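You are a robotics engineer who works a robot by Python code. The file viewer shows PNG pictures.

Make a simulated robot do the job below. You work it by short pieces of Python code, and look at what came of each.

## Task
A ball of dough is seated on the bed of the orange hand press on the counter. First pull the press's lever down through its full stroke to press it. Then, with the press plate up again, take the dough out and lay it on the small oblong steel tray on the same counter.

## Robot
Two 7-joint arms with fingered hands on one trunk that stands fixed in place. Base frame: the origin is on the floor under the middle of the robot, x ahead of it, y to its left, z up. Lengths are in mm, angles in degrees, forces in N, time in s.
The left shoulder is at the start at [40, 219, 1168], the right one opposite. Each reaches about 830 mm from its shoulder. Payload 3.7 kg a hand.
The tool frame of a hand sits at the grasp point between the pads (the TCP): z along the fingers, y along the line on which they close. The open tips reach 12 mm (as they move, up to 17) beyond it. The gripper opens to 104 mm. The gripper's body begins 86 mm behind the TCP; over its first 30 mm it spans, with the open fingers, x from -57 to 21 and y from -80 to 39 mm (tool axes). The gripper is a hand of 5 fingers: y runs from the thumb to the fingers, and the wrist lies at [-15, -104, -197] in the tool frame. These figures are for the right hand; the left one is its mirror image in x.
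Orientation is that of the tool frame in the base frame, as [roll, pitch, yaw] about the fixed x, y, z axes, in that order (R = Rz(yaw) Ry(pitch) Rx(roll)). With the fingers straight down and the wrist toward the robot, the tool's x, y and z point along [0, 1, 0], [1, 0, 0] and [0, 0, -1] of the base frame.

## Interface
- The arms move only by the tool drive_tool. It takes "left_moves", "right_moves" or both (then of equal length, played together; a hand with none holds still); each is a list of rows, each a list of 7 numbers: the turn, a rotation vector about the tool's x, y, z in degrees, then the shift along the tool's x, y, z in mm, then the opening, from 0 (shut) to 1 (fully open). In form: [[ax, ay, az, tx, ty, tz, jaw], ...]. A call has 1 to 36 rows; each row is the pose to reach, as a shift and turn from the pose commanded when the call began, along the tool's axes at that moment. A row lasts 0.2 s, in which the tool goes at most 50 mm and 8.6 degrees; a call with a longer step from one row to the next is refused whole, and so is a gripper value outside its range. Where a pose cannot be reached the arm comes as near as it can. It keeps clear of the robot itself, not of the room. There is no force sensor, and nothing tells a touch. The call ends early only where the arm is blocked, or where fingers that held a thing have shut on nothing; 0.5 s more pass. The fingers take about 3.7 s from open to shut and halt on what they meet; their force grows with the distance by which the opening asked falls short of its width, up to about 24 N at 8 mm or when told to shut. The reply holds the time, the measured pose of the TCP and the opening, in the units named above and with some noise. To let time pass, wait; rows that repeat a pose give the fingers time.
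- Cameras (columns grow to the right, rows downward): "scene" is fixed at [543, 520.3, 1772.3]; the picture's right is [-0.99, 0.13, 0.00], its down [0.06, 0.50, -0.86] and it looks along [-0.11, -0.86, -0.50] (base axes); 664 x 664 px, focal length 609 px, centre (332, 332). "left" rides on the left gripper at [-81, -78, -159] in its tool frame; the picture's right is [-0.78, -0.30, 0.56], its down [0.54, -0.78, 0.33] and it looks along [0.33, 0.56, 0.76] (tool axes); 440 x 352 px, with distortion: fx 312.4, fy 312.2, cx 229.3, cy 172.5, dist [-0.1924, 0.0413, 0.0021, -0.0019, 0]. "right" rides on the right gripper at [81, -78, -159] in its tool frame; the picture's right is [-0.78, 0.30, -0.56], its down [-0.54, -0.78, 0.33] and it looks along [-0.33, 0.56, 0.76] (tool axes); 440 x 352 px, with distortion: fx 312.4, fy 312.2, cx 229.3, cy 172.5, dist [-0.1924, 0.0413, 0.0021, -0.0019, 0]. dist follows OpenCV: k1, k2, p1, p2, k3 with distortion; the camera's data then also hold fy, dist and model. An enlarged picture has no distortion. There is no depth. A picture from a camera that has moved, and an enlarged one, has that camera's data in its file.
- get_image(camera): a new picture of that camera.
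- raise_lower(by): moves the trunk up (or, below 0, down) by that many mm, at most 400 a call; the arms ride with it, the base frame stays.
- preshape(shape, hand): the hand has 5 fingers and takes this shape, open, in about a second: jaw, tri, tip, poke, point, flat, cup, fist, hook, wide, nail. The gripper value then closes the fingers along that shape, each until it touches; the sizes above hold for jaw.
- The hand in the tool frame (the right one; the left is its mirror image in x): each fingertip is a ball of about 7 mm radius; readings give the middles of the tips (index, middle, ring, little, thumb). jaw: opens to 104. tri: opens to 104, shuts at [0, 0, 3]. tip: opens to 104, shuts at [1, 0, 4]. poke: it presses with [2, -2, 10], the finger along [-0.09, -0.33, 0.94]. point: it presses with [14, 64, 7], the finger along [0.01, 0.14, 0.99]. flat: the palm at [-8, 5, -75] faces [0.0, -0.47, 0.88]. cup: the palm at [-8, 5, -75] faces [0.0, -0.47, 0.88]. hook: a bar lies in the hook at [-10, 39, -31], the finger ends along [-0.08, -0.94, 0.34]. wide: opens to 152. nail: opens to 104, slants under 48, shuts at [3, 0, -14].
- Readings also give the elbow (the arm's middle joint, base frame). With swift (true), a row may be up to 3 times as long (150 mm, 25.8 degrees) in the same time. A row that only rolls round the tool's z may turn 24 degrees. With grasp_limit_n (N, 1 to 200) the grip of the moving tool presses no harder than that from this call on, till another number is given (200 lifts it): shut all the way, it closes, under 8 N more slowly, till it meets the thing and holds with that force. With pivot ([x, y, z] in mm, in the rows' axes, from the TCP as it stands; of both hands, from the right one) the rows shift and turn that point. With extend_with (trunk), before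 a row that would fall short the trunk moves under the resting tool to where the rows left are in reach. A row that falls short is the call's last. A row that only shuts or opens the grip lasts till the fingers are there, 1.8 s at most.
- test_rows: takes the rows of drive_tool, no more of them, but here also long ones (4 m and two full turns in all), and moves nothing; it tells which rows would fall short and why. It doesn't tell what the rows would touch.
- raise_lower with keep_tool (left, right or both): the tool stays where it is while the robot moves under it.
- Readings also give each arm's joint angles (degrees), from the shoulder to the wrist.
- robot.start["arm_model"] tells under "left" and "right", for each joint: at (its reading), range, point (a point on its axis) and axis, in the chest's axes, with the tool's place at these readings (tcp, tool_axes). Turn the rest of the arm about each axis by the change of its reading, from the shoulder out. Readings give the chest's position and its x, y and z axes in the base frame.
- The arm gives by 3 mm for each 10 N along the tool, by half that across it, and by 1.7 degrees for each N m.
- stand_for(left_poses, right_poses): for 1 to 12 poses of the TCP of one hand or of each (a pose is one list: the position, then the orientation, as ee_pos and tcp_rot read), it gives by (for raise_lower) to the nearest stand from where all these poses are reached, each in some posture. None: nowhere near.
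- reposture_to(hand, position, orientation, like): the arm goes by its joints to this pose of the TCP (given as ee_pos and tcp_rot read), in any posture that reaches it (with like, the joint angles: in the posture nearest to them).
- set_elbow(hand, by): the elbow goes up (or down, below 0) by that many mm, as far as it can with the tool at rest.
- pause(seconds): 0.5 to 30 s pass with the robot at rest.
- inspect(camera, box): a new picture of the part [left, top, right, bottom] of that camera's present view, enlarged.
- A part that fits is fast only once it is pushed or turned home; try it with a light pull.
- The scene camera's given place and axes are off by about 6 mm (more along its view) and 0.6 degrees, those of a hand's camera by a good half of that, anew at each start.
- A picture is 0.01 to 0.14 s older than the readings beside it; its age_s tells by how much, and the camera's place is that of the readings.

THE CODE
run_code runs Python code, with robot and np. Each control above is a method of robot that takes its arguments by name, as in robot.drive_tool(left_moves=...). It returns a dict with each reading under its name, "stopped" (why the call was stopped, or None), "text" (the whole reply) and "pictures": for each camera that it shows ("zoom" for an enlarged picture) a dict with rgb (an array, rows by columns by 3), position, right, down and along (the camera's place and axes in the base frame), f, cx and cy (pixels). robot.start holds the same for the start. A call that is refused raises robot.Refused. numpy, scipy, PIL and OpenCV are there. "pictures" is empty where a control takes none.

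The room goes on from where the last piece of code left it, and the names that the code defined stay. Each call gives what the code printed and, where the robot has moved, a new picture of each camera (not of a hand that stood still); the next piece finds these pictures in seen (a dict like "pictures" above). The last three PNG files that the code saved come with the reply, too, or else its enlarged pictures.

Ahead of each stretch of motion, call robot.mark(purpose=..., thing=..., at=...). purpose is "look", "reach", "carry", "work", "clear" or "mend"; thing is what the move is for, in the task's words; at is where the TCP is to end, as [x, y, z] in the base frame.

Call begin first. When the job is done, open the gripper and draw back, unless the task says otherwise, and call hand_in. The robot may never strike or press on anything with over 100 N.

Request:
begin()

```text
The code runs in /workdir/runs/start0.
t: 0.0
left_ee_pos: [291.6, -46.3, 1491.3]
left_tcp_rot: [180.0, 0.1, 90.0]
left_opening: 103.7
left_shape: jaw
left_fingertips: [[-5.8, 57.6, 2.3], [11.2, 58.6, 3.6], [28.0, 60.1, -0.2], [43.2, 57.4, -18.5], [1.1, -58.9, 2.1]]
left_joint angles: [165.5, -7.9, -94.0, 34.8, -58.8, 115.1, -131.3]
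left_elbow: [121.1, 156.8, 1469.8]
right_ee_pos: [245.1, -348.6, 1489.6]
right_tcp_rot: [180.0, 0.0, 90.0]
right_opening: 103.8
right_shape: jaw
right_fingertips: [[5.8, 58.2, 3.3], [-10.8, 58.8, 4.5], [-27.4, 59.8, 0.2], [-43.6, 56.6, -19.0], [-0.5, -59.2, 2.1]]
right_joint angles: [11.1, 144.1, 41.0, 60.2, 132.3, -112.1, 10.4]
right_elbow: [6.1, -398.7, 1430.2]
trunk travel left (down, up): [-405.0, 66.0]
chest position: [-0.2, -2.9, 1168.6]
chest axes: [[1.0, 0.0004, 0.0002], [-0.0004, 1.0, 0.0018], [-0.0002, -0.0018, 1.0]]
at 0 s; pictures: scene, right, left
```

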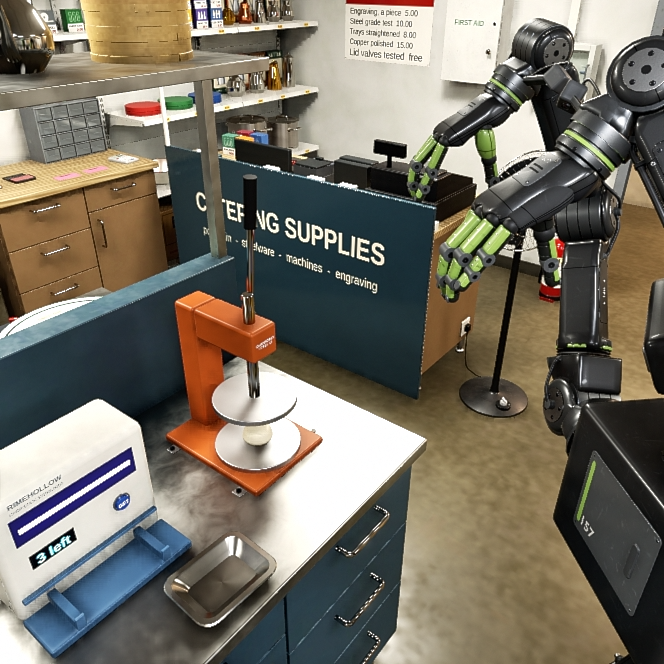

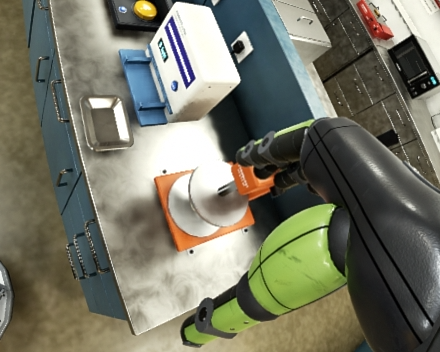

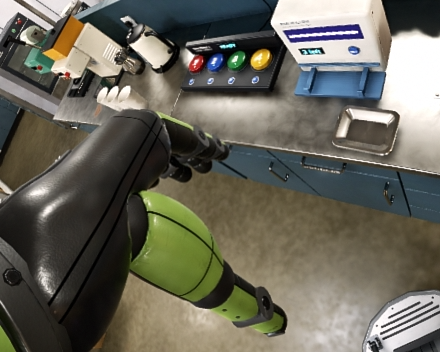

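```python
import json
from PIL import Image
s=robot.start
print(s.keys())
print(s['arm_model'])
for k,p in s['pictures'].items():
    print(k,{a:b for a,b in p.items() if a!='rgb'})
z1=robot.inspect(camera='scene',box=[130,160,380,510])
z2=robot.inspect(camera='scene',box=[160,340,330,510])
z3=robot.inspect(camera='scene',box=[160,260,300,400])
for i,z in enumerate([z1,z2,z3]):
    p=z['pictures']['zoom']; print({a:b for a,b in p.items() if a!='rgb'},p['rgb'].shape)
    Image.fromarray(p['rgb']).save(f'z{i}.png')
```

```text
dict_keys(['stopped', 'text', 't', 'left_ee_pos', 'left_tcp_rot', 'left_opening', 'left_shape', 'left_fingertips', 'left_joint angles', 'left_elbow', 'right_ee_pos', 'right_tcp_rot', 'right_opening', 'right_shape', 'right_fingertips', 'right_joint angles', 'right_elbow', 'trunk travel left (down, up)', 'chest position', 'chest axes', 'pictures', 'arm_model'])
{'left': {'at': [165.52, -7.94, -94.02, 34.83, -58.83, 115.12, -131.34], 'range': [[-66.0, 170.0], [-23.0, 147.0], [-147.0, 147.0], [2.0, 144.0], [-164.0, 164.0], [-115.0, 115.0], [-172.0, 172.0]], 'point': [[40.2, 152.8, 0.3], [40.2, 221.3, 0.2], [63.8, 208.3, 91.5], [119.5, 158.3, 301.4], [142.6, 109.6, 380.6], [186.9, -25.1, 520.5], [220.0, -25.2, 476.6]], 'axis': [[0.0, -1.0, 0.0018], [-0.9682, 0.0005, 0.2502], [-0.2478, 0.1363, -0.9592], [0.9682, 0.0689, -0.2403], [-0.2224, 0.6763, -0.7022], [0.5988, 0.6632, 0.449], [-0.6022, 0.0032, 0.7983]], 'slides': [False, False, False, False, False, False, False], 'tcp': [291.5, -40.9, 323.3], 'tool_axes': [[-0.0009, 1.0, -0.0047], [1.0, 0.0009, 0.0005], [0.0005, -0.0047, -1.0]]}, 'right': {'at': [11.1, 144.07, 40.97, 60.15, 132.29, -112.12, 10.44], 'range': [[-66.0, 170.0], [-23.0, 147.0], [-147.0, 147.0], [2.0, 144.0], [-164.0, 164.0], [-115.0, 115.0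], [-172.0, 172.0]], 'point': [[40.2, -148.5, 0.9], [40.2, -217.0, 1.0], [25.4, -272.7, 76.7], [4.2, -392.1, 263.8], [41.8, -391.6, 351.9], [141.6, -357.8, 520.9], [174.7, -357.9, 476.9]], 'axis': [[0.0, -1.0, 0.0018], [-0.9813, -0.0004, -0.1923], [-0.1557, -0.5854, 0.7957], [-0.7286, 0.612, 0.3077], [0.5011, 0.1699, 0.8486], [0.1448, -0.9832, 0.1114], [0.6017, -0.0019, -0.7988]], 'slides': [False, False, False, False, False, False, False], 'tcp': [246.0, -343.2, 323.6], 'tool_axes': [[-0.0001, 1.0, -0.0024], [1.0, 0.0001, -0.0002], [-0.0002, -0.0024, -1.0]]}}
scene {'position': array([ 543. ,  520.3, 1772.3]), 'right': array([-0.9919,  0.1269,  0.    ]), 'down': array([ 0.0637,  0.4978, -0.865 ]), 'along': array([-0.1098, -0.858 , -0.5018]), 'f': 608.6, 'cx': 332.0, 'cy': 332.0, 'age_s': 0.109}
right {'position': array([ 167.5, -267.6, 1648.9]), 'right': array([ 0.2962, -0.7774,  0.555 ]), 'down': array([-0.7764, -0.5344, -0.3342]), 'along': array([ 0.5563, -0.3319, -0.7618]), 'f': 312.4, 'cx': 229.3, 'cy': 172.5, 'fy': 312.2, 'dist': array([-0.1924,  0.0413,  0.0021, -0.0019,  0.    ]), 'model': 'radial', 'age_s': 0.098}
left {'position': array([ 212.1, -127.5, 1649.6]), 'right': array([-0.2948, -0.7774, -0.5556]), 'down': array([-0.7777,  0.5331, -0.3332]), 'along': array([ 0.5551,  0.3339, -0.7618]), 'f': 312.4, 'cx': 229.3, 'cy': 172.5, 'fy': 312.2, 'dist': array([-0.1924,  0.0413,  0.0021, -0.0019,  0.    ]), 'model': 'radial', 'age_s': 0.109}
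{'position': array([ 543. ,  520.3, 1772.3]), 'right': array([-0.9919,  0.1269,  0.    ]), 'down': array([ 0.0637,  0.4978, -0.865 ]), 'along': array([-0.1098, -0.858 , -0.5018]), 'f': 1154.5, 'cx': 478.1, 'cy': 326.3, 'age_s': 0.109} (664, 664, 3)
{'position': array([ 543. ,  520.3, 1772.3]), 'right': array([-0.9919,  0.1269,  0.    ]), 'down': array([ 0.0637,  0.4978, -0.865 ]), 'along': array([-0.1098, -0.858 , -0.5018]), 'f': 2377.0, 'cx': 671.8, 'cy': -31.2, 'age_s': 0.109} (664, 664, 3)
{'position': array([ 543. ,  520.3, 1772.3]), 'right': array([-0.9919,  0.1269,  0.    ]), 'down': array([ 0.0637,  0.4978, -0.865 ]), 'along': array([-0.1098, -0.858 , -0.5018]), 'f': 2886.3, 'cx': 815.8, 'cy': 341.5, 'age_s': 0.109} (664, 664, 3)
at 0 s; pictures: z0.png, z1.png, z2.png
```

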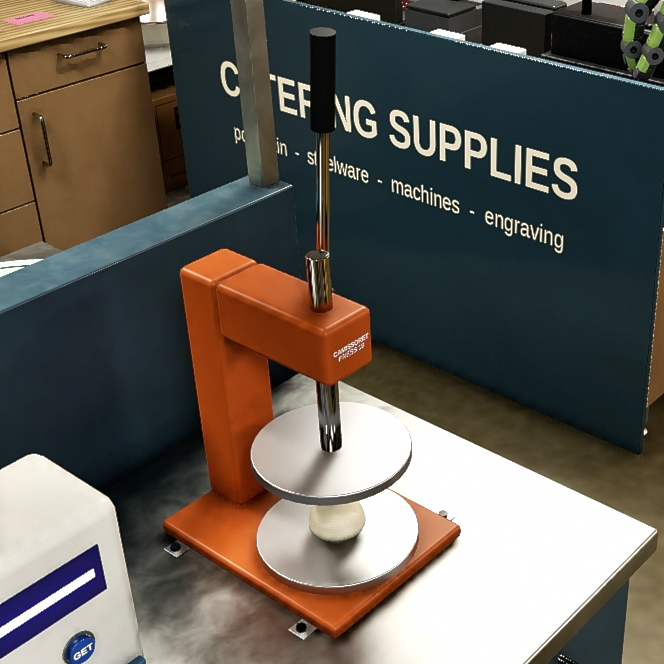

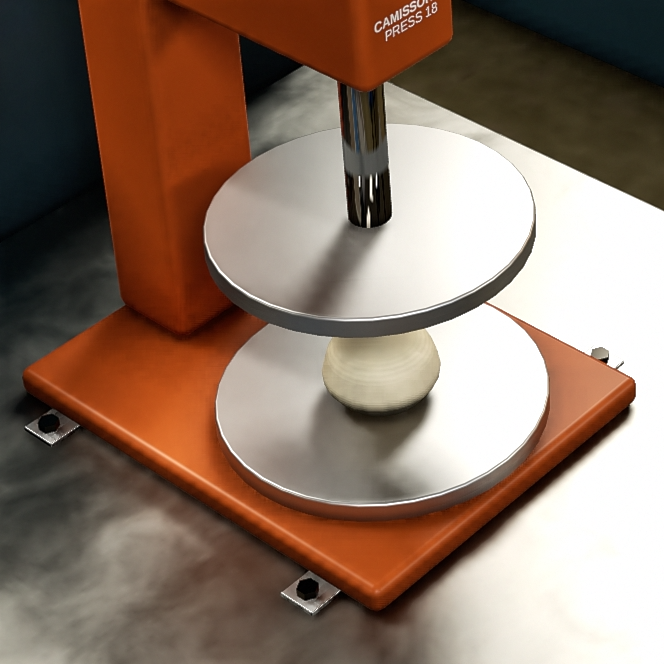

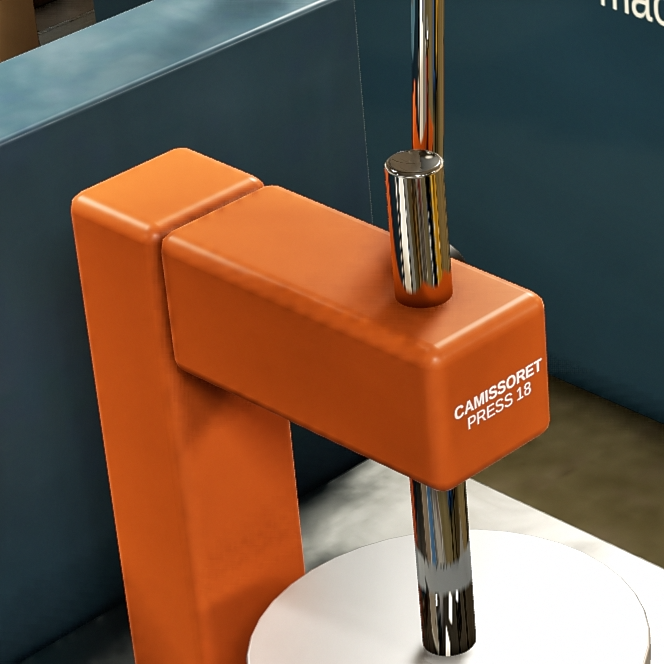

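```python
Z={}
def zoom(name,cam,box,save=True):
    p=robot.inspect(camera=cam,box=box)['pictures']['zoom']
    Z[name]=p
    if save: Image.fromarray(p['rgb']).save(name+'.png')
    print(name,p['rgb'].shape,p['f'],p['cx'],p['cy'])
    return p
Z['s0']=z1['pictures']['zoom'];Z['s1']=z2['pictures']['zoom'];Z['s2']=z3['pictures']['zoom']
zoom('r0','right',[140,120,320,264])
zoom('r1','right',[50,70,170,166])
zoom('l0','left',[300,70,440,182])
```

```text
r0 (351, 440, 3) 737.8 217.7 127.1
r1 (351, 440, 3) 1005.0 632.0 367.5
l0 (351, 440, 3) 811.5 -186.0 314.8
at 0 s; pictures: r0.png, r1.png, l0.png
```

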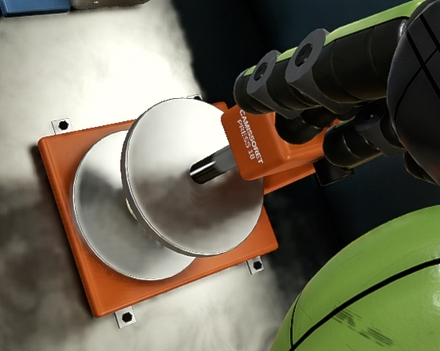

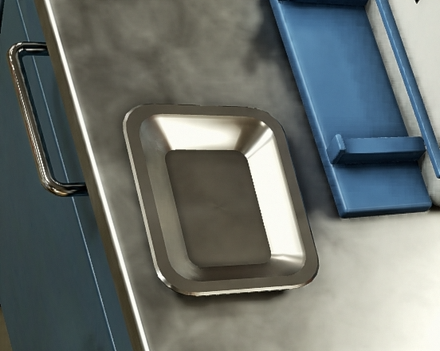

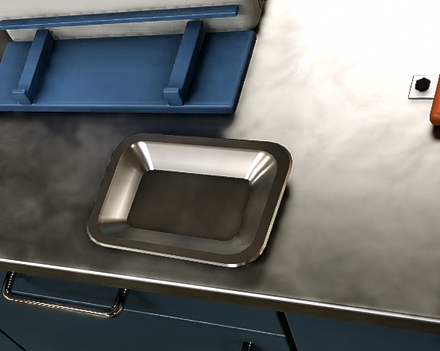

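```python
import cv2
np.set_printoptions(precision=2,suppress=True,linewidth=150)
def ray(p,uv):
    if isinstance(p,str): p=Z[p]
    if 'dist' in p:
        K=np.array([[p['f'],0,p['cx']],[0,p.get('fy',p['f']),p['cy']],[0,0,1]])
        x,y=cv2.undistortPoints(np.array([[uv]],float),K,np.array(p['dist']))[0,0]
    else:
        x=(uv[0]-p['cx'])/p['f'];y=(uv[1]-p['cy'])/p['f']
    d=p['along']+x*p['right']+y*p['down']
    return np.array(p['position'],float),d/np.linalg.norm(d)
def tri(*obs):
    A=np.zeros((3,3));b=np.zeros(3);rs=[]
    for p,uv in obs:
        o,d=ray(p,uv);M=np.eye(3)-np.outer(d,d);A+=M;b+=M@o;rs.append((o,M))
    X=np.linalg.solve(A,b)
    return X,[round(float(np.linalg.norm(M@(X-o))),1) for o,M in rs]
def onz(p,uv,z):
    o,d=ray(p,uv);return o+d*(z-o[2])/d[2]
def onplane(p,uv,P,n):
    o,d=ray(p,uv);return o+d*((P-o)@n)/(d@n)
def proj(p,X):
    if isinstance(p,str): p=Z[p]
    v=np.array(X,float)-p['position']
    c=np.linalg.solve(np.array([p['right'],p['down'],p['along']]).T,v.T).T
    x=c[...,0]/c[...,2];y=c[...,1]/c[...,2]
    if 'dist' in p:
        k1,k2,p1,p2,k3=p['dist'];r2=x*x+y*y;k=1+k1*r2+k2*r2*r2
        x,y=x*k+2*p1*x*y+p2*(r2+2*x*x),y*k+p1*(r2+2*y*y)+2*p2*x*y
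    return np.stack([p['cx']+p['f']*x,p['cy']+p.get('fy',p['f'])*y],-1)
print('FL bolt',tri(('s1',(307,586)),('r0',(63,125)),('l0',(422,85))))
print('BL bolt',tri(('s1',(49,422)),('r0',(197,98))))
print('FR bolt',tri(('s1',(600,354)),('r0',(128,317))))
print('base FL',tri(('s1',(378,594)),('r0',(40,140))))
print('base FR',tri(('s1',(633,380)),('r0',(96,315))))
print('ram base',tri(('s1',(370,215)),('r0',(199,174))))
print('head front top L',tri(('s2',(435,352)),('r0',(238,106))))
print('head front top R',tri(('s2',(541,295)),('r0',(265,172))))
print('head front bot R',tri(('s2',(549,425)),('r0',(245,180))))
print('head front bot L',tri(('s2',(445,489)),('r0',(222,116))))
Z['S']=s['pictures']['scene'];Z['R']=s['pictures']['right'];Z['L']=s['pictures']['left']
print('counter corner',tri(('S',(427,439)),('R',(134,334))))
zoom('s3','scene',[150,510,290,650])
zoom('s4','scene',[190,165,310,285])
zoom('r2','right',[225,145,305,209])
```

```text
FL bolt (array([ 616.11, -418.93,  859.19]), [1.3, 1.6, 0.4])
BL bolt (array([ 763.78, -565.5 ,  862.49]), [0.7, 0.7])
FR bolt (array([ 444.1 , -591.23,  858.84]), [0.0, 0.0])
base FL (array([ 578.7 , -402.19,  865.28]), [1.4, 1.4])
base FR (array([ 426.91, -551.29,  868.71]), [2.1, 2.1])
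ram base (array([ 572.22, -548.09, 1003.73]), [0.5, 0.5])
head front top L (array([ 559.9 , -493.82, 1174.45]), [12.6, 12.6])
head front top R (array([ 516.01, -539.66, 1173.64]), [11.1, 11.1])
head front bot R (array([ 522.99, -544.87, 1116.57]), [0.4, 0.4])
head front bot L (array([ 568.5 , -498.72, 1117.48]), [0.7, 0.7])
counter corner (array([ 187.96, -530.39,  856.92]), [0.3, 0.3])
s3 (664, 664, 3) 2886.3 863.2 -844.2
s4 (664, 664, 3) 3367.4 785.7 924.1
r2 (351, 440, 3) 1685.0 24.2 150.9
at 0 s; pictures: s3.png, s4.png, r2.png
```

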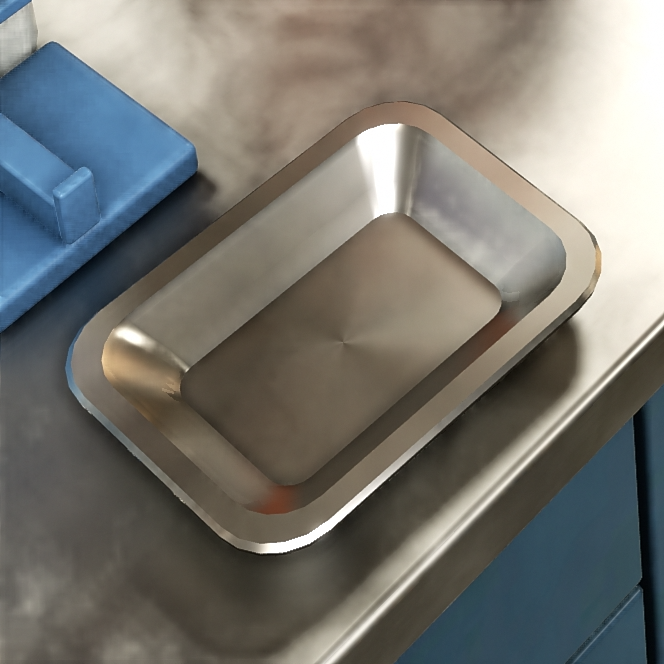

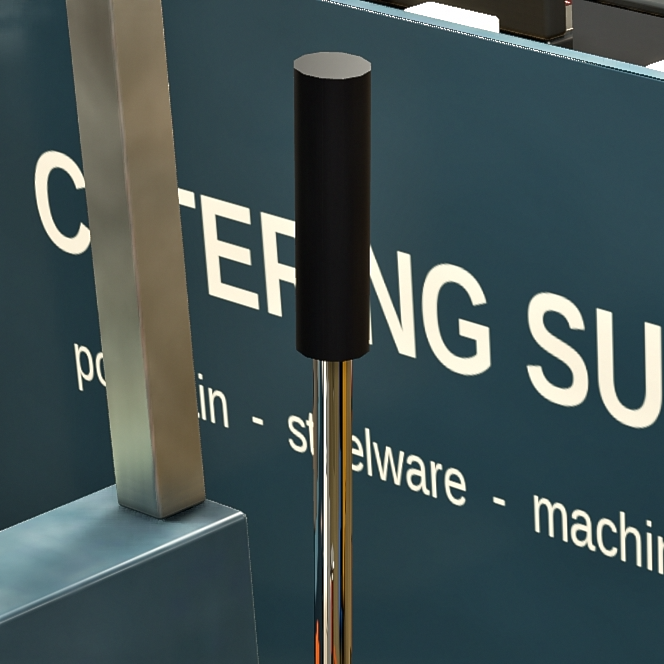

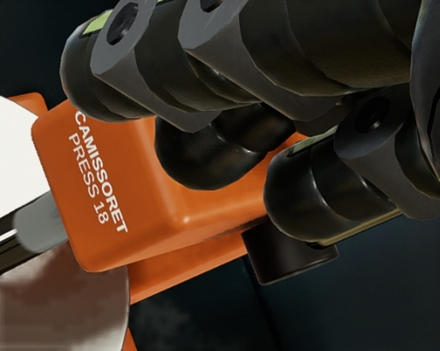

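```python
FL=np.array([616.11,-418.93]);BL=np.array([763.78,-565.5]);FR=np.array([444.1,-591.23])
print(np.degrees(np.arctan2(*(FL-BL)[::-1])),np.degrees(np.arctan2(*(FR-FL)[::-1])))
th=np.radians(135.1)
U=np.array([np.cos(th),np.sin(th),0]);V=np.array([-np.sin(th),np.cos(th),0]);W=np.array([0,0,1.])
print(U,V)
O=np.array([572.2,-548.1,0])
def P(X): X=np.array(X)-O; return np.stack([X@U,X@V,X@W],-1)
def B(u,v,z): return O+u*U+v*V+z*W
for n,x in dict(FL=[616.11,-418.93,859],BL=[763.78,-565.5,862],FR=[444.1,-591.23,859],hR=[522.99,-544.87,1116.57],hL=[568.5,-498.72,1117.48],bFL=[578.7,-402.19,865],bFR=[426.9,-551.3,868]).items(): print(n,P(x))
X,e=tri(('s2',(538,297)),('r2',(186,220)));print('head top R',P(X),e)
for v in (45,50,55,60):
    print(v)
    for n,p,uv in [('top','s4',(332,66)),('gripbot','s4',(333,349)),('rod','s4',(333,660)),('rod','s2',(428,140)),('hubpeek','s2',(457,250))]:
        print('  ',n,P(onplane(p,uv,B(0,v,0),V)))
for z in (1130,1145,1160,1200,1250):
    print(z,[P(onz('r2',uv,z)) for uv in [(243,232),(261,283),(338,254),(300,274),(315,246),(420,211)]])
print('ram top',P(onplane('s2',(414,163),O,V)),'ram at head',P(onplane('s2',(424,292),O,V)))
# circles
from scipy.optimize import least_squares
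def circ(p,uvs,z):
    pts=np.array([P(onz(p,uv,z))[:2] for uv in uvs])
    r=least_squares(lambda c:np.hypot(*(pts-c[:2]).T)-c[2],[0,0,90]);return r.x,np.abs(r.fun).max()
top=[(204,230),(536,212),(370,125),(370,319),(250,295),(490,283),(280,142),(470,146)]
bot=[(216,400),(549,388),(380,503),(270,474),(500,466),(250,334),(520,325)]
for z in (1000,1004,1008): print(z,circ('s1',top,z))
for z in (880,885,890,895): print(z,circ('s1',bot,z),circ('r0',[(73,195),(85,160),(115,134),(90,250),(150,279),(185,266)],z))
zoom('r3','right',[255,160,305,200])
zoom('s5','scene',[225,400,295,470])
zoom('s6','scene',[225,280,285,340])
```

```text
135.21419611151904 -134.95174182530374
[-0.71  0.71  0.  ] [-0.71 -0.71  0.  ]
FL [  60.07 -122.49  859.  ]
BL [-147.99 -122.91  862.  ]
FR [ 60.29 120.97 859.  ]
hR [  37.14   32.45 1116.57]
hL [  37.48  -32.37 1117.48]
bFL [  98.39 -107.94  865.  ]
bFR [100.66 104.83 868.  ]
head top R [  35.85   30.91 1180.58] [0.9, 0.9]
45
   top [ -15.53   45.   1460.23]
   gripbot [ -24.44   45.   1360.16]
   rod [ -35.87   45.   1237.94]
   rod [ -36.87   45.   1225.85]
   hubpeek [ -23.98   45.   1176.52]
50
   top [ -20.59   50.   1458.23]
   gripbot [ -29.55   50.   1357.52]
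   rod [ -41.06   50.   1234.52]
   rod [ -42.06   50.   1222.35]
   hubpeek [ -29.1    50.   1172.71]
55
   top [ -25.65   55.   1456.24]
   gripbot [ -34.67   55.   1354.89]
   rod [ -46.25   55.   1231.1 ]
   rod [ -47.26   55.   1218.85]
   hubpeek [ -34.21   55.   1168.9 ]
60
   top [ -30.71   60.   1454.24]
   gripbot [ -39.78   60.   1352.25]
   rod [ -51.44   60.   1227.68]
   rod [ -52.45   60.   1215.36]
   hubpeek [ -39.32   60.   1165.08]
1130 [array([ -43.57,   36.52, 1130.  ]), array([ -42.56,   59.98, 1130.  ]), array([ -95.49,   58.49, 1130.  ]), array([ -67.44,   61.62, 1130.  ]), array([ -83.19,   51.87, 1130.  ]), array([-160.86,   51.25, 1130.  ])]
1145 [array([ -28.3 ,   37.98, 1145.  ]), array([ -27.32,   60.77, 1145.  ]), array([ -78.72,   59.31, 1145.  ]), array([ -51.48,   62.36, 1145.  ]), array([ -66.78,   52.89, 1145.  ]), array([-142.2 ,   52.29, 1145.  ])]
1160 [array([ -13.03,   39.44, 1160.  ]), array([ -12.08,   61.55, 1160.  ]), array([ -61.95,   60.14, 1160.  ]), array([ -35.52,   63.09, 1160.  ]), array([ -50.36,   53.9 , 1160.  ]), array([-123.54,   53.32, 1160.  ])]
1200 [array([  27.69,   43.33, 1200.  ]), array([  28.56,   63.63, 1200.  ]), array([ -17.23,   62.33, 1200.  ]), array([   7.04,   65.04, 1200.  ]), array([  -6.59,   56.61, 1200.  ]), array([ -73.78,   56.07, 1200.  ])]
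1250 [array([  78.59,   48.19, 1250.  ]), array([  79.37,   66.23, 1250.  ]), array([  38.68,   65.08, 1250.  ]), array([  60.24,   67.49, 1250.  ]), array([  48.13,   59.99, 1250.  ]), array([ -11.58,   59.51, 1250.  ])]
ram top [   0.74    0.   1244.16] ram at head [   0.7     0.   1183.87]
1000 (array([-3.88,  2.16, 90.01]), np.float64(4.843682056264839))
1004 (array([ 0.15, -1.67, 89.54]), np.float64(4.8185959500310815))
1008 (array([ 4.18, -5.49, 89.08]), np.float64(4.793508794511297))
880 (array([-2.83,  2.93, 95.06]), np.float64(3.521743363866861)) (array([ 3.23,  0.85, 91.99]), np.float64(2.105327017824237))
885 (array([ 1.53, -1.21, 94.52]), np.float64(3.5020085693415552)) (array([ 6.36,  1.41, 91.4 ]), np.float64(2.0916362708930336))
890 (array([ 5.89, -5.35, 93.99]), np.float64(3.4822746598527914)) (array([ 9.49,  1.97, 90.8 ]), np.float64(2.0779460149450983))
895 (array([10.25, -9.49, 93.46]), np.float64(3.462540078199879)) (array([12.62,  2.53, 90.2 ]), np.float64(2.064255299503543))
r3 (351, 440, 3) 2696.0 -222.7 109.9
s5 (664, 664, 3) 5772.7 1015.0 -645.0
s6 (664, 664, 3) 6734.8 1184.1 575.5
at 0 s; pictures: r3.png, s5.png, s6.png
```

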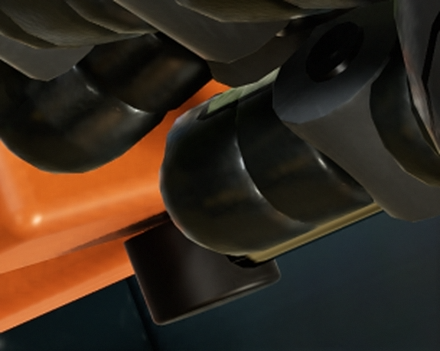

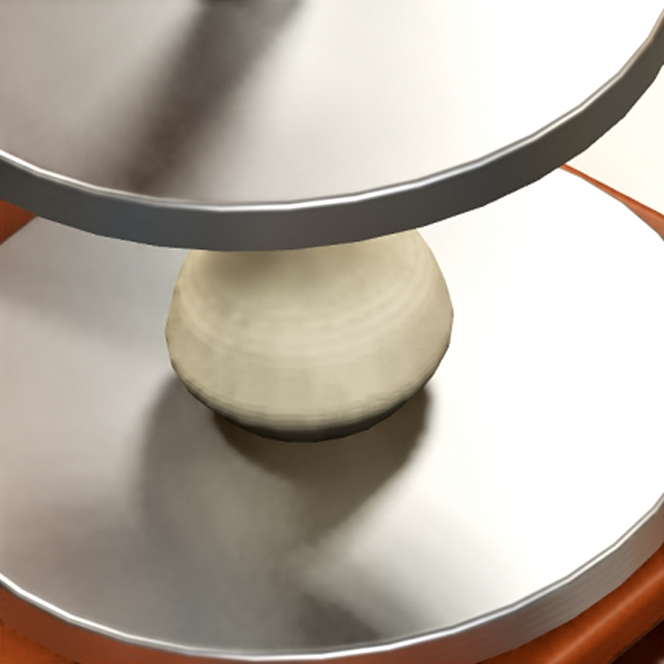

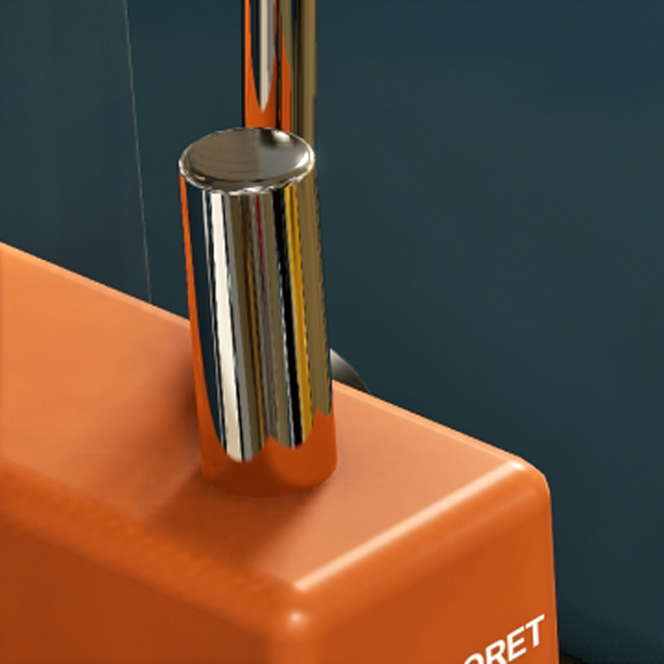

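```python
zoom('h0','scene',[420,130,620,330])
zoom('h1','scene',[395,10,605,220])
from scipy.spatial.transform import Rotation as Rot, Slerp
AM=s['arm_model']
def fk(q,hand='right',full=False):
    m=AM[hand];R=np.eye(3);t=np.zeros(3);pts=[]
    for i in range(7):
        p=np.array(m['point'][i]);a=np.array(m['axis'][i]);a=a/np.linalg.norm(a)
        pts.append(R@p+t)
        Ri=Rot.from_rotvec(a*np.radians(q[i]-m['at'][i])).as_matrix()
        t=t+R@(p-Ri@p);R=R@Ri
    pos=R@np.array(m['tcp'])+t;Rt=R@np.array(m['tool_axes']).T
    C=np.array(ST['chest axes']).T;c=np.array(ST['chest position'])
    if full: return C@pos+c,C@Rt,[C@p+c for p in pts]
    return C@pos+c,C@Rt
ST=s
def ik(pos,R,q0,hand='right',w=0.02):
    rg=np.array(AM[hand]['range']);q0=np.clip(np.array(q0,float),rg[:,0]+.1,rg[:,1]-.1)
    def f(q):
        p,Rr=fk(q,hand)
        return np.r_[p-pos,np.degrees(Rot.from_matrix(Rr@R.T).as_rotvec())*3,w*(q-q0)]
    r=least_squares(f,q0,bounds=(rg[:,0],rg[:,1]))
    return r.x,np.linalg.norm(r.fun[:6])
print(fk(s['right_joint angles'],full=True))
print('post',P(onplane('s4',(160,515),B(0,270,0),V)),'shelf corner',P(onplane('S',(240,62),B(0,270,0),V)), 'counter corner',P([187.96,-530.39,856.92]))
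print('tray centre',onz('s3',(341,343),857),P(onz('s3',(341,343),857)),tri(('s3',(341,343)),('r1',(217,208)),('l0',(189,205))))
print('floor corners',[P(onz('s3',uv,857)) for uv in [(393,205),(510,300),(288,493),(172,385)]])
print('rim',tri(('s3',(395,101)),('l0',(287,150)),('r1',(311,281))),tri(('s3',(270,545)),('l0',(93,236)),('r1',(129,111))))
```

```text
h0 (664, 664, 3) 2020.4 -292.2 670.6
h1 (664, 664, 3) 1924.2 -199.2 1018.1
(array([ 245.88, -346.2 , 1491.64]), array([[-0.,  1.,  0.],
       [ 1.,  0., -0.],
       [-0.,  0., -1.]]), [array([  40.06, -151.39, 1169.24]), array([  40.09, -219.89, 1169.22]), array([  25.29, -275.69, 1244.84]), array([   4.08, -395.33, 1431.79]), array([  41.68, -394.84, 1519.89]), array([ 141.45, -361.04, 1688.9 ]), array([ 174.56, -361.07, 1644.91])])
post [-380.76  270.   1128.66] shelf corner [-249.77  270.   1617.92] counter corner [284.67 258.68 856.92]
tray centre [ 645.31 -201.4   857.  ] [ 192.94 -297.18  857.  ] (array([ 644.23, -206.48,  848.79]), [2.2, 2.3, 1.5])
floor corners [array([ 163.04, -241.3 ,  857.  ]), array([ 229.38, -245.35,  857.  ]), array([ 223.31, -351.37,  857.  ]), array([ 157.25, -347.21,  857.  ])]
rim (array([ 624.36, -301.1 ,  869.49]), [1.7, 2.3, 3.9]) (array([ 663.27, -112.51,  869.07]), [2.5, 3.1, 3.1])
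at 0 s; pictures: h0.png, h1.png
```

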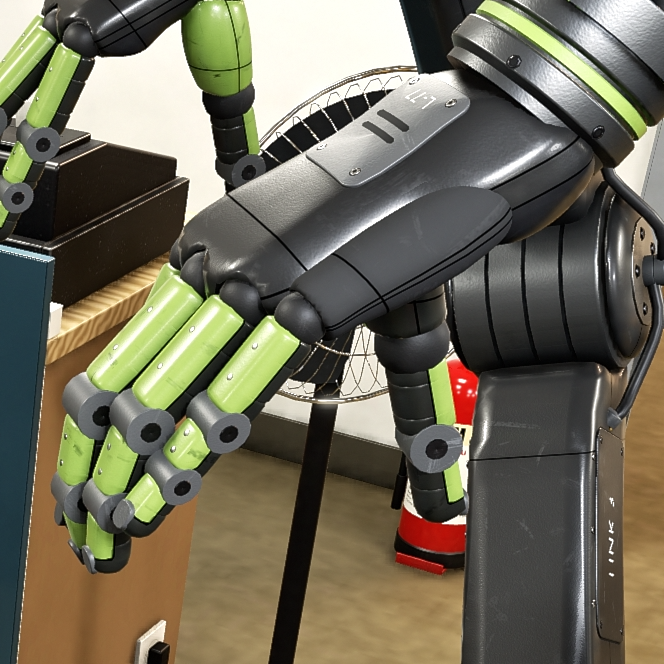

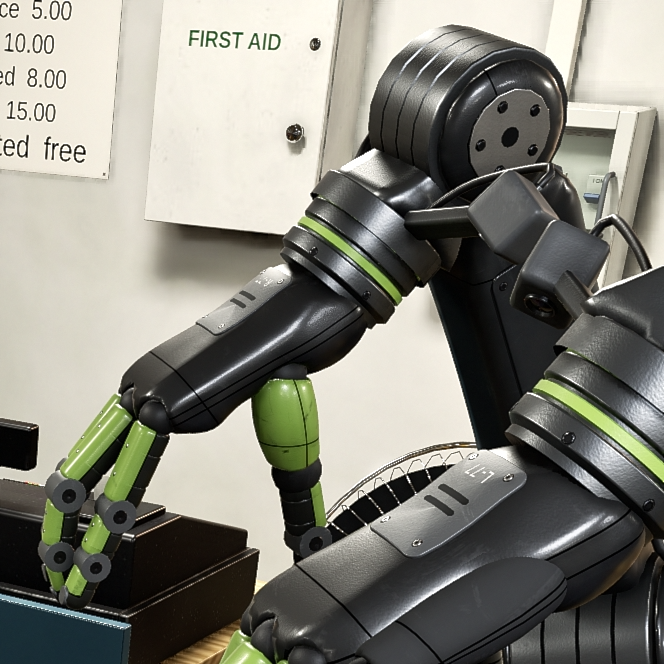

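```python
def Rof(r,hand='right'): return Rot.from_euler('xyz',r[hand+'_tcp_rot'],degrees=True).as_matrix()
p0=np.array(s['right_ee_pos']);R0=Rof(s)
for n,uv,x in [('MCP',(152,415),14),('PIP',(119,515),17),('DIP',(96,567),15),('tip',(75,592),6),('thumb base',(283,380),5),('thumb mcp',(297,478),5),('thumb ip',(318,542),10),('flange a',(285,245),-15),('flange b',(385,320),-15),('wrist',(510,137),30)]:
    X=onplane('h1',uv,p0+R0[:,0]*x,R0[:,0]);print(n,R0.T@(X-p0))
HUB=B(-46,48,1150);PH0=5.2
def lever(ph):
    a=np.radians(ph);return np.sin(a)*U+np.cos(a)*W,np.cos(a)*U-np.sin(a)*W
a_t=np.array([0,.882,.471]);a_t/=np.linalg.norm(a_t);n_t=np.cross([1,0,0],a_t)
def grip_pose(ph,psi,r=265,bar=(-10,39,-31),tilt=0):
    L,T=lever(ph);ps=np.radians(psi)
    n=np.cos(ps)*T-np.sin(ps)*V;a=np.cross(n,L)
    R=np.array([L,a,n]).T@np.array([[1,0,0],a_t,n_t])
    R=Rot.from_rotvec(n*np.radians(tilt)).as_matrix()@R
    return HUB+r*L-R@np.array(bar),R
for bar in [(-10,39,-31),(-10,0,-15)]:
  for psi in (40,60,80):
    q=s['right_joint angles'];print('psi',psi,bar)
    q=[70,30,0,50,0,-40,0] if False else q
    for ph in (5,30,60,90,120,150):
        p,R=grip_pose(ph,psi,bar=bar);q,e=ik(p,R,q,w=0.05);print('  ',ph,p,q.round(),round(e,1),fk(q,full=True)[2][3].round())
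```

```text
MCP [ 14.    29.74 -83.67]
PIP [ 17.    42.04 -39.91]
DIP [ 15.    50.37 -15.41]
tip [ 6.   57.01 -0.94]
thumb base [  5.   -32.83 -95.37]
thumb mcp [  5.   -45.39 -50.83]
thumb ip [ 10.   -57.76 -21.71]
flange a [ -15.    -33.75 -149.81]
flange b [ -15.    -85.74 -116.56]
wrist [  30.   -109.41 -197.36]
psi 40 (-10, 39, -31)
   5 [ 530.27 -554.01 1419.79] [-52. 126.  75.   9. 164. -81.  19.] 4.1 [ 201. -466. 1289.]
   30 [ 454.25 -478.25 1364.28] [-46.  90.  81.  76. 152. -52.   8.] 0.2 [  58. -537. 1182.]
   60 [ 395.33 -419.54 1246.15] [-34.  68.  64. 103. 155. -46. -30.] 0.1 [ -12. -520. 1078.]
   90 [ 386.14 -410.38 1102.25] [-20.  49.  45. 101. 149. -62. -72.] 0.1 [ -13. -469.  979.]
   120 [ 429.15 -453.24  971.15] [   0.   44.   31.   70.  139.  -87. -116.] 0.1 [  59. -447.  948.]
   150 [ 512.83 -536.63  887.97] [  44.   49.    8.    8.  116. -106. -172.] 29.7 [ 199. -460. 1034.]
psi 60 (-10, 39, -31)
   5 [ 546.65 -548.49 1420.47] [-19. 110.  37.  59. 156. -36.  35.] 0.1 [  93. -515. 1275.]
   30 [ 469.92 -472.03 1368.15] [-19.  81.  56.  97. 121. -24.  35.] 0.2 [  39. -535. 1132.]
   60 [ 409.   -411.31 1252.85] [ -2.  45.  47. 114. 125. -37. -14.] 0.1 [  48. -453.  953.]
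   90 [ 397.07 -399.42 1110.  ] [  6.  23.  48.  98. 134. -74. -65.] 0.1 [  83. -359.  887.]
   120 [ 437.33 -439.55  977.85] [  23.   32.   41.   49.  128. -112. -115.] 0.2 [ 154. -400.  933.]
   150 [ 519.   -520.94  891.84] [  46.   46.   20.    8.  105. -114. -172.] 70.3 [ 207. -453. 1032.]
psi 80 (-10, 39, -31)
   5 [ 563.92 -548.9  1421.56] [-16. 106.  41.  78.  80. -24. 106.] 0.6 [  82. -522. 1259.]
   30 [ 486.03 -471.29 1374.44] [  5.  73.  33. 111.  33. -24. 113.] 0.2 [  64. -527. 1090.]
   60 [ 421.84 -407.32 1263.74] [ -9.  44.  36. 120.  14.  11.  92.] 0.1 [  24. -450.  951.]
   90 [ 405.46 -391.   1122.56] [-5. 36. 25. 94.  1. 65. 75.] 0.1 [  35. -411.  915.]
   120 [ 441.28 -426.69  988.74] [ 25.  45.  -9.  37.  -1. 115.  46.] 13.5 [ 156. -440.  972.]
   150 [ 519.69 -504.83  898.12] [ 46.  51. -55.  14.  -2. 115.   4.] 108.5 [ 203. -455. 1030.]
psi 40 (-10, 0, -15)
   5 [ 559.8  -583.86 1423.47] [-54. 126.  76.   8. 164. -74.  18.] 28.3 [ 208. -464. 1284.]
   30 [ 479.9  -504.23 1385.36] [-48.  99.  81.  61. 156. -58.   3.] 0.1 [  93. -530. 1212.]
   60 [ 410.05 -434.63 1282.66] [-41.  75.  71.  96. 160. -46. -31.] 0.1 [   3. -531. 1117.]
   90 [ 385.93 -410.6  1144.41] [-26.  56.  50. 103. 156. -57. -73.] 0.1 [ -21. -492. 1017.]
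   120 [ 414.01 -438.58 1007.66] [  -9.   47.   33.   81.  146.  -80. -114.] 0.1 [  26. -461.  962.]
   150 [ 486.76 -511.07  909.05] [  42.   49.    7.   11.  120. -112. -170.] 4.3 [ 193. -461. 1030.]
psi 60 (-10, 0, -15)
   5 [ 564.16 -586.68 1423.91] [-36. 115.  51.  39. 164. -46.  26.] 0.1 [ 139. -500. 1283.]
   30 [ 483.78 -506.59 1387.91] [-29.  87.  63.  85. 139. -26.  19.] 0.1 [  49. -538. 1165.]
   60 [ 412.61 -435.67 1287.07] [ -7.  56.  49. 108. 139. -33. -21.] 0.1 [  33. -490. 1002.]
   90 [ 386.69 -409.84 1149.5 ] [  1.  32.  47. 100. 142. -67. -65.] 0.1 [  59. -399.  907.]
   120 [ 412.96 -436.02 1012.07] [  14.   33.   40.   63.  137. -105. -108.] 0.1 [ 120. -403.  922.]
   150 [ 484.39 -507.2   911.59] [  42.   52.  -32.   14.  160. -115. -172.] 47.9 [ 188. -463. 1029.]
psi 80 (-10, 0, -15)
   5 [ 567.28 -590.83 1424.36] [ -6. 119.   9.  67. 153. -10.  51.] 0.3 [  77. -495. 1325.]
   30 [ 486.43 -510.26 1390.49] [ 32. 114. -28. 103. 127.  24.  54.] 0.1 [  -9. -513. 1283.]
   60 [ 413.92 -438.01 1291.54] [ 32. 113. -54. 117.  99.  71.  47.] 0.1 [  -9. -518. 1268.]
   90 [ 386.17 -410.36 1154.66] [ 25.  92. -62.  97.  66.  97.  30.] 0.1 [  51. -538. 1168.]
   120 [ 410.62 -434.72 1016.54] [ 21.  52. -15.  45.   9. 115.  45.] 2.8 [ 129. -465.  987.]
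   150 [ 480.71 -504.56  914.17] [ 40.  56. -50.  23.  -0. 115.   5.] 94.0 [ 173. -474. 1032.]
at 0 s; pictures: none, as the robot has not moved
```

```python
CMD=[np.array(s['right_ee_pos'],float),Rof(s)];JAW=1.0
def rows_of(poses,jaws,base=None):
    p0,R0=base or CMD
    if np.isscalar(jaws): jaws=[jaws]*len(poses)
    return [[float(v) for v in np.r_[np.degrees(Rot.from_matrix(R0.T@R).as_rotvec()),R0.T@(p-p0),j]] for (p,R),j in zip(poses,jaws)]
def steps(poses):
    pp=[tuple(CMD)]+list(poses)
    return max(np.linalg.norm(a[0]-b[0]) for a,b in zip(pp,pp[1:])),max(np.degrees(Rot.from_matrix(a[1].T@b[1]).magnitude()) for a,b in zip(pp,pp[1:]))
def report(r):
    global ST
    ST=r
    p=np.array(r['right_ee_pos']);R=Rof(r)
    print('t',r['t'],'stopped',r['stopped'],'pos',p,'P',P(p),'err(tool)',CMD[1].T@(p-CMD[0]),'rot err',np.degrees(Rot.from_matrix(CMD[1].T@R).as_rotvec()))
    print(' open',r['right_opening'],'tips',r['right_fingertips'],'\n q',r['right_joint angles'],'elbow',r['right_elbow'],'chest',r['chest position'])
def go(poses,jaws,**kw):
    global CMD,JAW
    rows=rows_of(poses,jaws)
    r=robot.drive_tool(right_moves=rows,**kw)
    CMD=[poses[-1][0].copy(),poses[-1][1].copy()];JAW=rows[-1][6]
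    report(r)
    if r['stopped']: print(r['text'])
    return r
def bez(pts,t):
    pts=[np.array(p,float) for p in pts]
    while len(pts)>1: pts=[a*(1-t)+b*t for a,b in zip(pts,pts[1:])]
    return pts[0]
def slerp(Ra,Rb,t): return Ra@Rot.from_rotvec(Rot.from_matrix(Ra.T@Rb).as_rotvec()*t).as_matrix()
def ease(n,k=0.25):
    t=np.arange(1,n+1)/n;vm=1/(1-k)
    return np.where(t<k,vm*t*t/(2*k),np.where(t>1-k,1-vm*(1-t)**2/(2*k),vm*(t-k/2)))
PSI=55
pg,Rg=grip_pose(PH0,PSI,r=268,bar=(-10,39,-31))
print(P(pg),np.degrees(Rot.from_matrix(CMD[1].T@Rg).magnitude()))
pa,_=grip_pose(PH0,PSI,r=268,bar=(-10,60,50));print(P(pa),P(CMD[0]))
path=[(bez([CMD[0],B(200,150,1440),pa],t),slerp(CMD[1],Rg,t)) for t in ease(18,0.2)]
print(steps(path))
print(robot.test_rows(right_moves=rows_of(path,1.0))['text'])
def handcam(p,R):
    c=dict(Z['R']);Rs=Rof(s)
    c['position']=p+R@np.array([81,-78,-159.])
    for k in('right','down','along'): c[k]=R@Rs.T@Z['R'][k]
    return c
q=s['right_joint angles']
for p,R in path:
    q,e=ik(p,R,q,w=0.05);c=handcam(p,R)
    print(P(p).round(),q.round(),round(e,1),proj(c,HUB).round(),proj(c,HUB+268*lever(PH0)[0]).round())
```

```text
[  21.46   21.91 1423.01] 94.01556373095696
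[  32.54  104.84 1422.  ] [ 372.52   89.58 1489.6 ]
(np.float64(25.228412252330227), np.float64(6.52885859242758))
every row is in reach
right fingertips at the last pose, as now bent (base frame): [[523.0, -631.0, 1434.0], [525.0, -632.0, 1417.0], [524.0, -636.0, 1400.0], [512.0, -651.0, 1385.0], [431.0, -560.0, 1418.0]]
[ 369.   91. 1489.] [  12.  143.   41.   61.  132. -112.   11.] 0.0 [279. 190.] [373. 144.]
[ 359.   94. 1486.] [  12.  141.   40.   61.  132. -110.   12.] 0.0 [281. 191.] [373. 139.]
[ 343.   99. 1481.] [  12.  138.   39.   61.  132. -109.   13.] 0.0 [284. 194.] [373. 132.]
[ 320.  106. 1475.] [  12.  134.   38.   61.  131. -106.   15.] 0.0 [288. 197.] [369. 123.]
[ 296.  111. 1469.] [  12.  131.   37.   60.  131. -103.   17.] 0.0 [292. 202.] [363. 114.]
[ 272.  116. 1463.] [  12.  127.   37.   59.  131. -100.   19.] 0.0 [296. 207.] [355. 107.]
[ 249.  119. 1458.] [ 12. 123.  36.  58. 131. -97.  20.] 0.0 [301. 213.] [344. 102.]
[ 225.  122. 1453.] [ 11. 120.  36.  57. 131. -94.  22.] 0.0 [305. 219.] [332.  99.]
[ 201.  124. 1448.] [ 10. 117.  35.  56. 132. -90.  23.] 0.0 [311. 227.] [318.  99.]
[ 178.  124. 1443.] [  9. 115.  35.  55. 133. -86.  25.] 0.0 [317. 235.] [304. 102.]
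[ 154.  124. 1439.] [  7. 112.  36.  53. 135. -82.  26.] 0.0 [325. 244.] [289. 108.]
[ 131.  122. 1435.] [  5. 110.  36.  52. 137. -78.  28.] 0.0 [334. 253.] [275. 117.]
[ 107.  120. 1432.] [  2. 108.  36.  51. 140. -73.  29.] 0.0 [344. 263.] [261. 129.]
[  84.  116. 1428.] [ -2. 107.  37.  50. 143. -68.  29.] 0.0 [357. 273.] [248. 144.]
[  62.  112. 1425.] [ -6. 106.  38.  49. 148. -63.  30.] 0.0 [370. 283.] [237. 160.]
[  45.  108. 1423.] [-10. 106.  39.  48. 152. -59.  30.] 0.0 [382. 291.] [229. 174.]
[  36.  106. 1422.] [-13. 105.  40.  48. 155. -56.  29.] 0.0 [390. 295.] [225. 183.]
[  33.  105. 1422.] [-14. 105.  40.  48. 156. -56.  29.] 0.0 [392. 297.] [224. 186.]
at 0 s; pictures: scene
```

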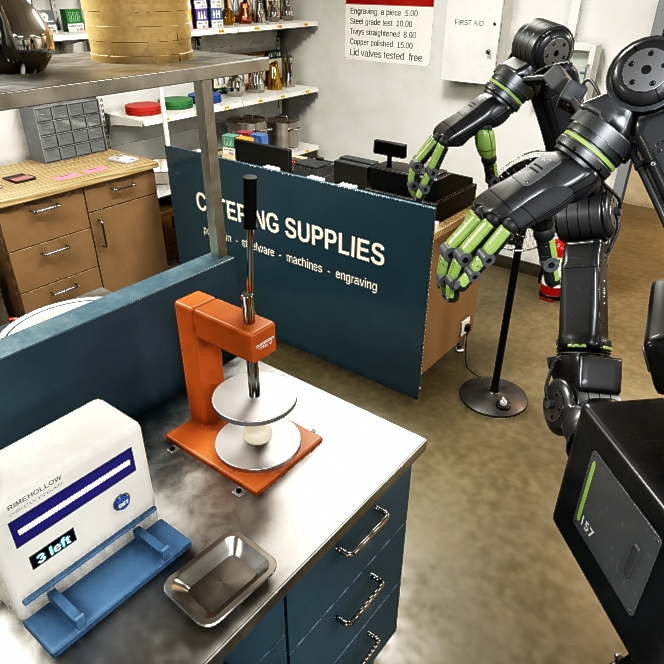

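```python
pa,_=grip_pose(PH0,PSI,r=268,bar=(-10,3,40));print(P(pa),proj(handcam(pa,Rg),HUB))
path=[(bez([CMD[0],B(60,190,1425),pa],t),slerp(CMD[1],Rg,min(1,t*1.05))) for t in ease(16,0.2)]
print(steps(path))
tt=robot.test_rows(right_moves=rows_of(path,1.0))['text'];print(tt)
if 'every row is in reach' in tt and steps(path)[1]<8.6 and steps(path)[0]<50:
    robot.mark(purpose='reach',thing="press's lever",at=[float(x) for x in pg])
    report(robot.preshape(shape='hook',hand='right'))
    r=go(path,1.0)
```

```text
[ -22.62   88.07 1427.02] [396.25 342.74]
(np.float64(45.37884394823504), np.float64(7.712214212305074))
right hand would fall short: row 8, 9, 10, 11, 12, 13, 14, 15, 16 (row 8: joint 4 at its end (1 is at the shoulder); short by 5.0 mm and 1.0 degrees; the last pose is in reach with the trunk moved by 50.0 mm; with extend_with the robot looks for a place from which the rows are in reach)
right fingertips at the last pose, as now bent (base frame): [[574.0, -658.0, 1439.0], [576.0, -659.0, 1422.0], [575.0, -663.0, 1405.0], [563.0, -678.0, 1390.0], [482.0, -587.0, 1423.0]]
at 0 s; pictures: scene
```

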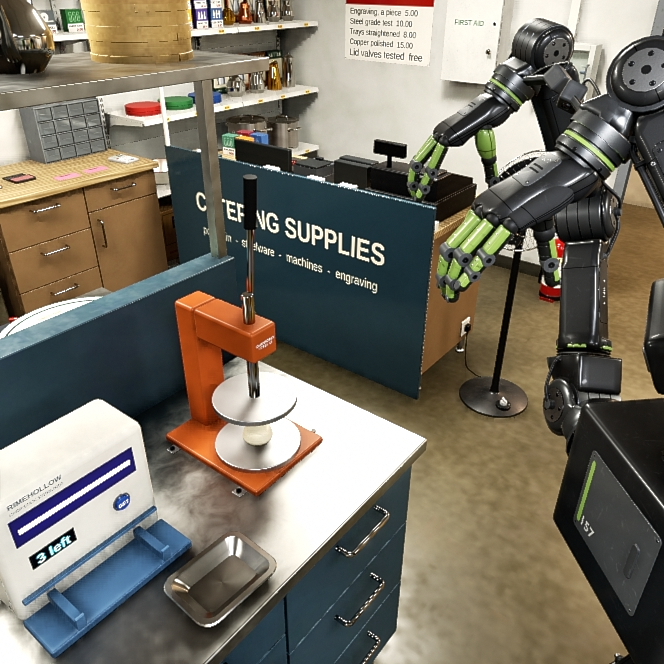

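```python
def sim(path,q=None,show=1):
    q=ST['right_joint angles'] if q is None else q
    for i,(p,R) in enumerate(path):
        q,e=ik(p,R,q,w=0.05)
        if i%show==0 or i==len(path)-1: 
            f=fk(q,full=True)[2];print(i+1,P(p).round(),q.round(),round(e,1),'elbow',P(f[3]).round(),'wrist',P(f[5]).round())
    return q
PSI=58
pg,Rg=grip_pose(PH0,PSI,r=266)
pa,Ra=grip_pose(PH0,78,r=266,bar=(-10,3,32));print(P(pa),proj(handcam(pa,Ra),HUB))
path=[(bez([CMD[0],B(90,125,1425),pa],t),slerp(CMD[1],Ra,t)) for t in ease(16,0.2)]
seat=[grip_pose(PH0,78+(PSI-78)*t**2,r=266,bar=bez([(-10,3,32),(-10,0,-40),(-10,5,-38),(-10,39,-33)],t)) for t in ease(8)]
print(steps(path+seat))
sim(path+seat)
print(robot.test_rows(right_moves=rows_of(path+seat,1.0))['text'])
for p,R in path[8:]: print(R.T@(HUB+266*lever(PH0)[0]-p))
```

```text
[  -9.28   77.91 1423.8 ] [401.68 342.39]
(np.float64(40.711660021387154), np.float64(8.114285713097685))
1 [ 366.   90. 1488.] [  11.  143.   40.   61.  132. -111.   11.] 0.0 elbow [ 506.  298. 1427.] wrist [ 429.  178. 1684.]
2 [ 345.   93. 1483.] [  11.  140.   40.   61.  131. -109.   12.] 0.0 elbow [ 496.  305. 1419.] wrist [ 409.  190. 1675.]
3 [ 313.   96. 1476.] [  11.  136.   38.   61.  129. -104.   14.] 0.0 elbow [ 481.  314. 1405.] wrist [ 377.  209. 1658.]
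4 [ 273.  100. 1468.] [ 11. 131.  37.  61. 128. -99.  16.] 0.0 elbow [ 464.  324. 1387.] wrist [ 340.  231. 1636.]
5 [ 235.  103. 1460.] [ 10. 127.  36.  61. 126. -93.  18.] 0.0 elbow [ 449.  331. 1369.] wrist [ 306.  250. 1613.]
6 [ 200.  104. 1453.] [ 10. 123.  35.  60. 125. -88.  21.] 0.0 elbow [ 435.  337. 1352.] wrist [ 276.  265. 1588.]
7 [ 167.  105. 1446.] [  9. 119.  34.  60. 125. -82.  24.] 0.0 elbow [ 423.  341. 1335.] wrist [ 249.  277. 1563.]
8 [ 136.  104. 1441.] [  8. 116.  33.  60. 124. -75.  27.] 0.0 elbow [ 413.  344. 1319.] wrist [ 226.  285. 1537.]
9 [ 107.  103. 1436.] [  7. 113.  33.  60. 124. -69.  31.] 0.0 elbow [ 404.  346. 1304.] wrist [ 206.  289. 1512.]
10 [  81.  101. 1432.] [  6. 110.  33.  61. 123. -62.  35.] 0.0 elbow [ 397.  348. 1289.] wrist [ 189.  289. 1487.]
11 [  56.   97. 1429.] [  4. 108.  32.  62. 123. -54.  41.] 0.0 elbow [ 391.  349. 1276.] wrist [ 174.  284. 1463.]
12 [  34.   93. 1426.] [  3. 106.  31.  64. 122. -46.  47.] 0.0 elbow [ 386.  349. 1265.] wrist [ 162.  276. 1441.]
13 [  15.   87. 1425.] [  1. 104.  29.  66. 120. -38.  54.] 0.0 elbow [ 383.  348. 1258.] wrist [ 153.  263. 1420.]
14 [   1.   82. 1424.] [  0. 104.  27.  68. 119. -31.  62.] 0.0 elbow [ 381.  347. 1256.] wrist [ 147.  250. 1406.]
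15 [  -7.   79. 1424.] [ -0. 105.  25.  69. 117. -26.  67.] 0.0 elbow [ 380.  346. 1257.] wrist [ 145.  242. 1397.]
16 [  -9.   78. 1424.] [ -0. 105.  24.  69. 117. -25.  69.] 0.0 elbow [ 380.  346. 1258.] wrist [ 144.  238. 1395.]
17 [ -12.   70. 1424.] [ -3. 106.  25.  69. 118. -23.  69.] 0.0 elbow [ 379.  341. 1264.] wrist [ 141.  230. 1395.]
18 [ -18.   49. 1425.] [ -9. 109.  28.  67. 122. -21.  68.] 0.0 elbow [ 374.  329. 1275.] wrist [ 133.  211. 1396.]
19 [ -22.   30. 1425.] [-16. 110.  34.  65. 127. -20.  63.] 0.1 elbow [ 366.  316. 1280.] wrist [ 125.  196. 1396.]
20 [ -20.   18. 1425.] [-21. 111.  39.  63. 133. -22.  57.] 0.1 elbow [ 360.  309. 1278.] wrist [ 119.  191. 1397.]
21 [ -12.   12. 1424.] [-25. 110.  45.  61. 138. -26.  50.] 0.1 elbow [ 356.  306. 1273.] wrist [ 115.  195. 1397.]
22 [   2.   12. 1423.] [-27. 109.  49.  59. 143. -32.  43.] 0.0 elbow [ 354.  307. 1267.] wrist [ 112.  205. 1398.]
23 [  15.   16. 1422.] [-28. 108.  52.  58. 147. -38.  39.] 0.0 elbow [ 354.  309. 1263.] wrist [ 110.  217. 1398.]
24 [  20.   18. 1421.] [-28. 108.  53.  57. 149. -40.  37.] 0.0 elbow [ 354.  309. 1261.] wrist [ 109.  222. 1398.]
every row is in reach
right fingertips at the last pose, as now bent (base frame): [[591.0, -580.0, 1433.0], [594.0, -581.0, 1416.0], [592.0, -585.0, 1399.0], [579.0, -599.0, 1384.0], [503.0, -505.0, 1417.0]]
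[-26.31 125.85  59.82]
[-16.55  98.34  60.18]
[-10.8   72.22  58.34]
[-8.28 48.2  53.91]
[-8.11 27.08 46.73]
[-8.99 12.79 39.17]
[-9.74  5.3  33.88]
[-10.   3.  32.]
at 0 s; pictures: scene
```

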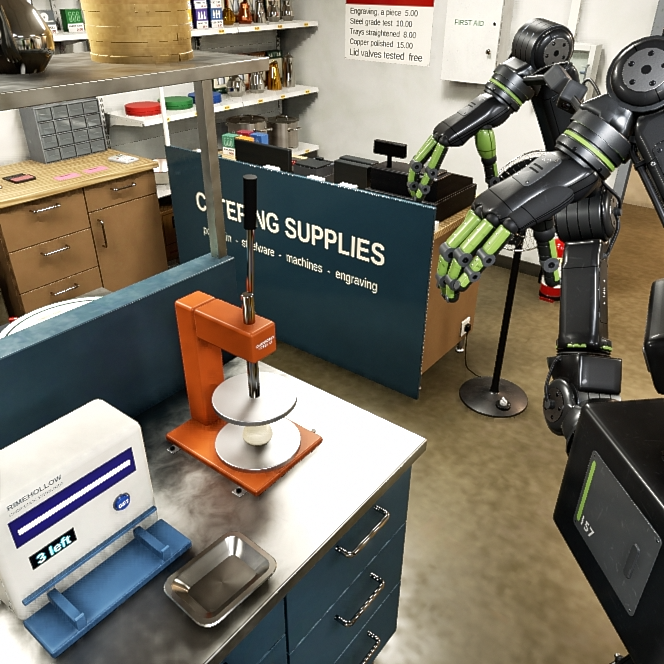

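```python
robot.mark(purpose='reach',thing="press's lever",at=[float(x) for x in pg])
report(robot.preshape(shape='hook',hand='right'))
r=go(path,1.0)
```

```text
t 1.6 stopped None pos [ 244.8 -348.5 1489.9] P [ 372.8    89.72 1489.9 ] err(tool) [ 0.1 -0.3 -0.3] rot err [0. 0. 0.]
 open 40.0 tips [[8.3, 34.2, -15.7], [-9.8, 39.2, -9.0], [-29.9, 34.4, -13.5], [-47.3, 24.9, -28.2], [49.7, 49.0, -42.6]] 
 q [11.1, 144.1, 41.0, 60.0, 132.3, -112.2, 10.4] elbow [2.8, -395.2, 1430.1] chest [-0.3, -3.0, 1168.6]
t 5.9 stopped None pos [ 525.9 -608.5 1425.2] P [  -9.84   75.47 1425.2 ] err(tool) [ 1.34 -0.02  2.54] rot err [ 0.11 -0.22  0.25]
 open 39.6 tips [[7.9, 32.9, -16.3], [-10.4, 36.2, -10.5], [-28.0, 31.8, -16.5], [-45.7, 20.3, -30.6], [49.0, 49.5, -40.9]] 
 q [-0.7, 105.3, 25.3, 69.4, 114.8, -25.1, 70.9] elbow [61.4, -523.3, 1262.2] chest [0.2, -2.4, 1167.8]
at 6 s; pictures: scene, right
```

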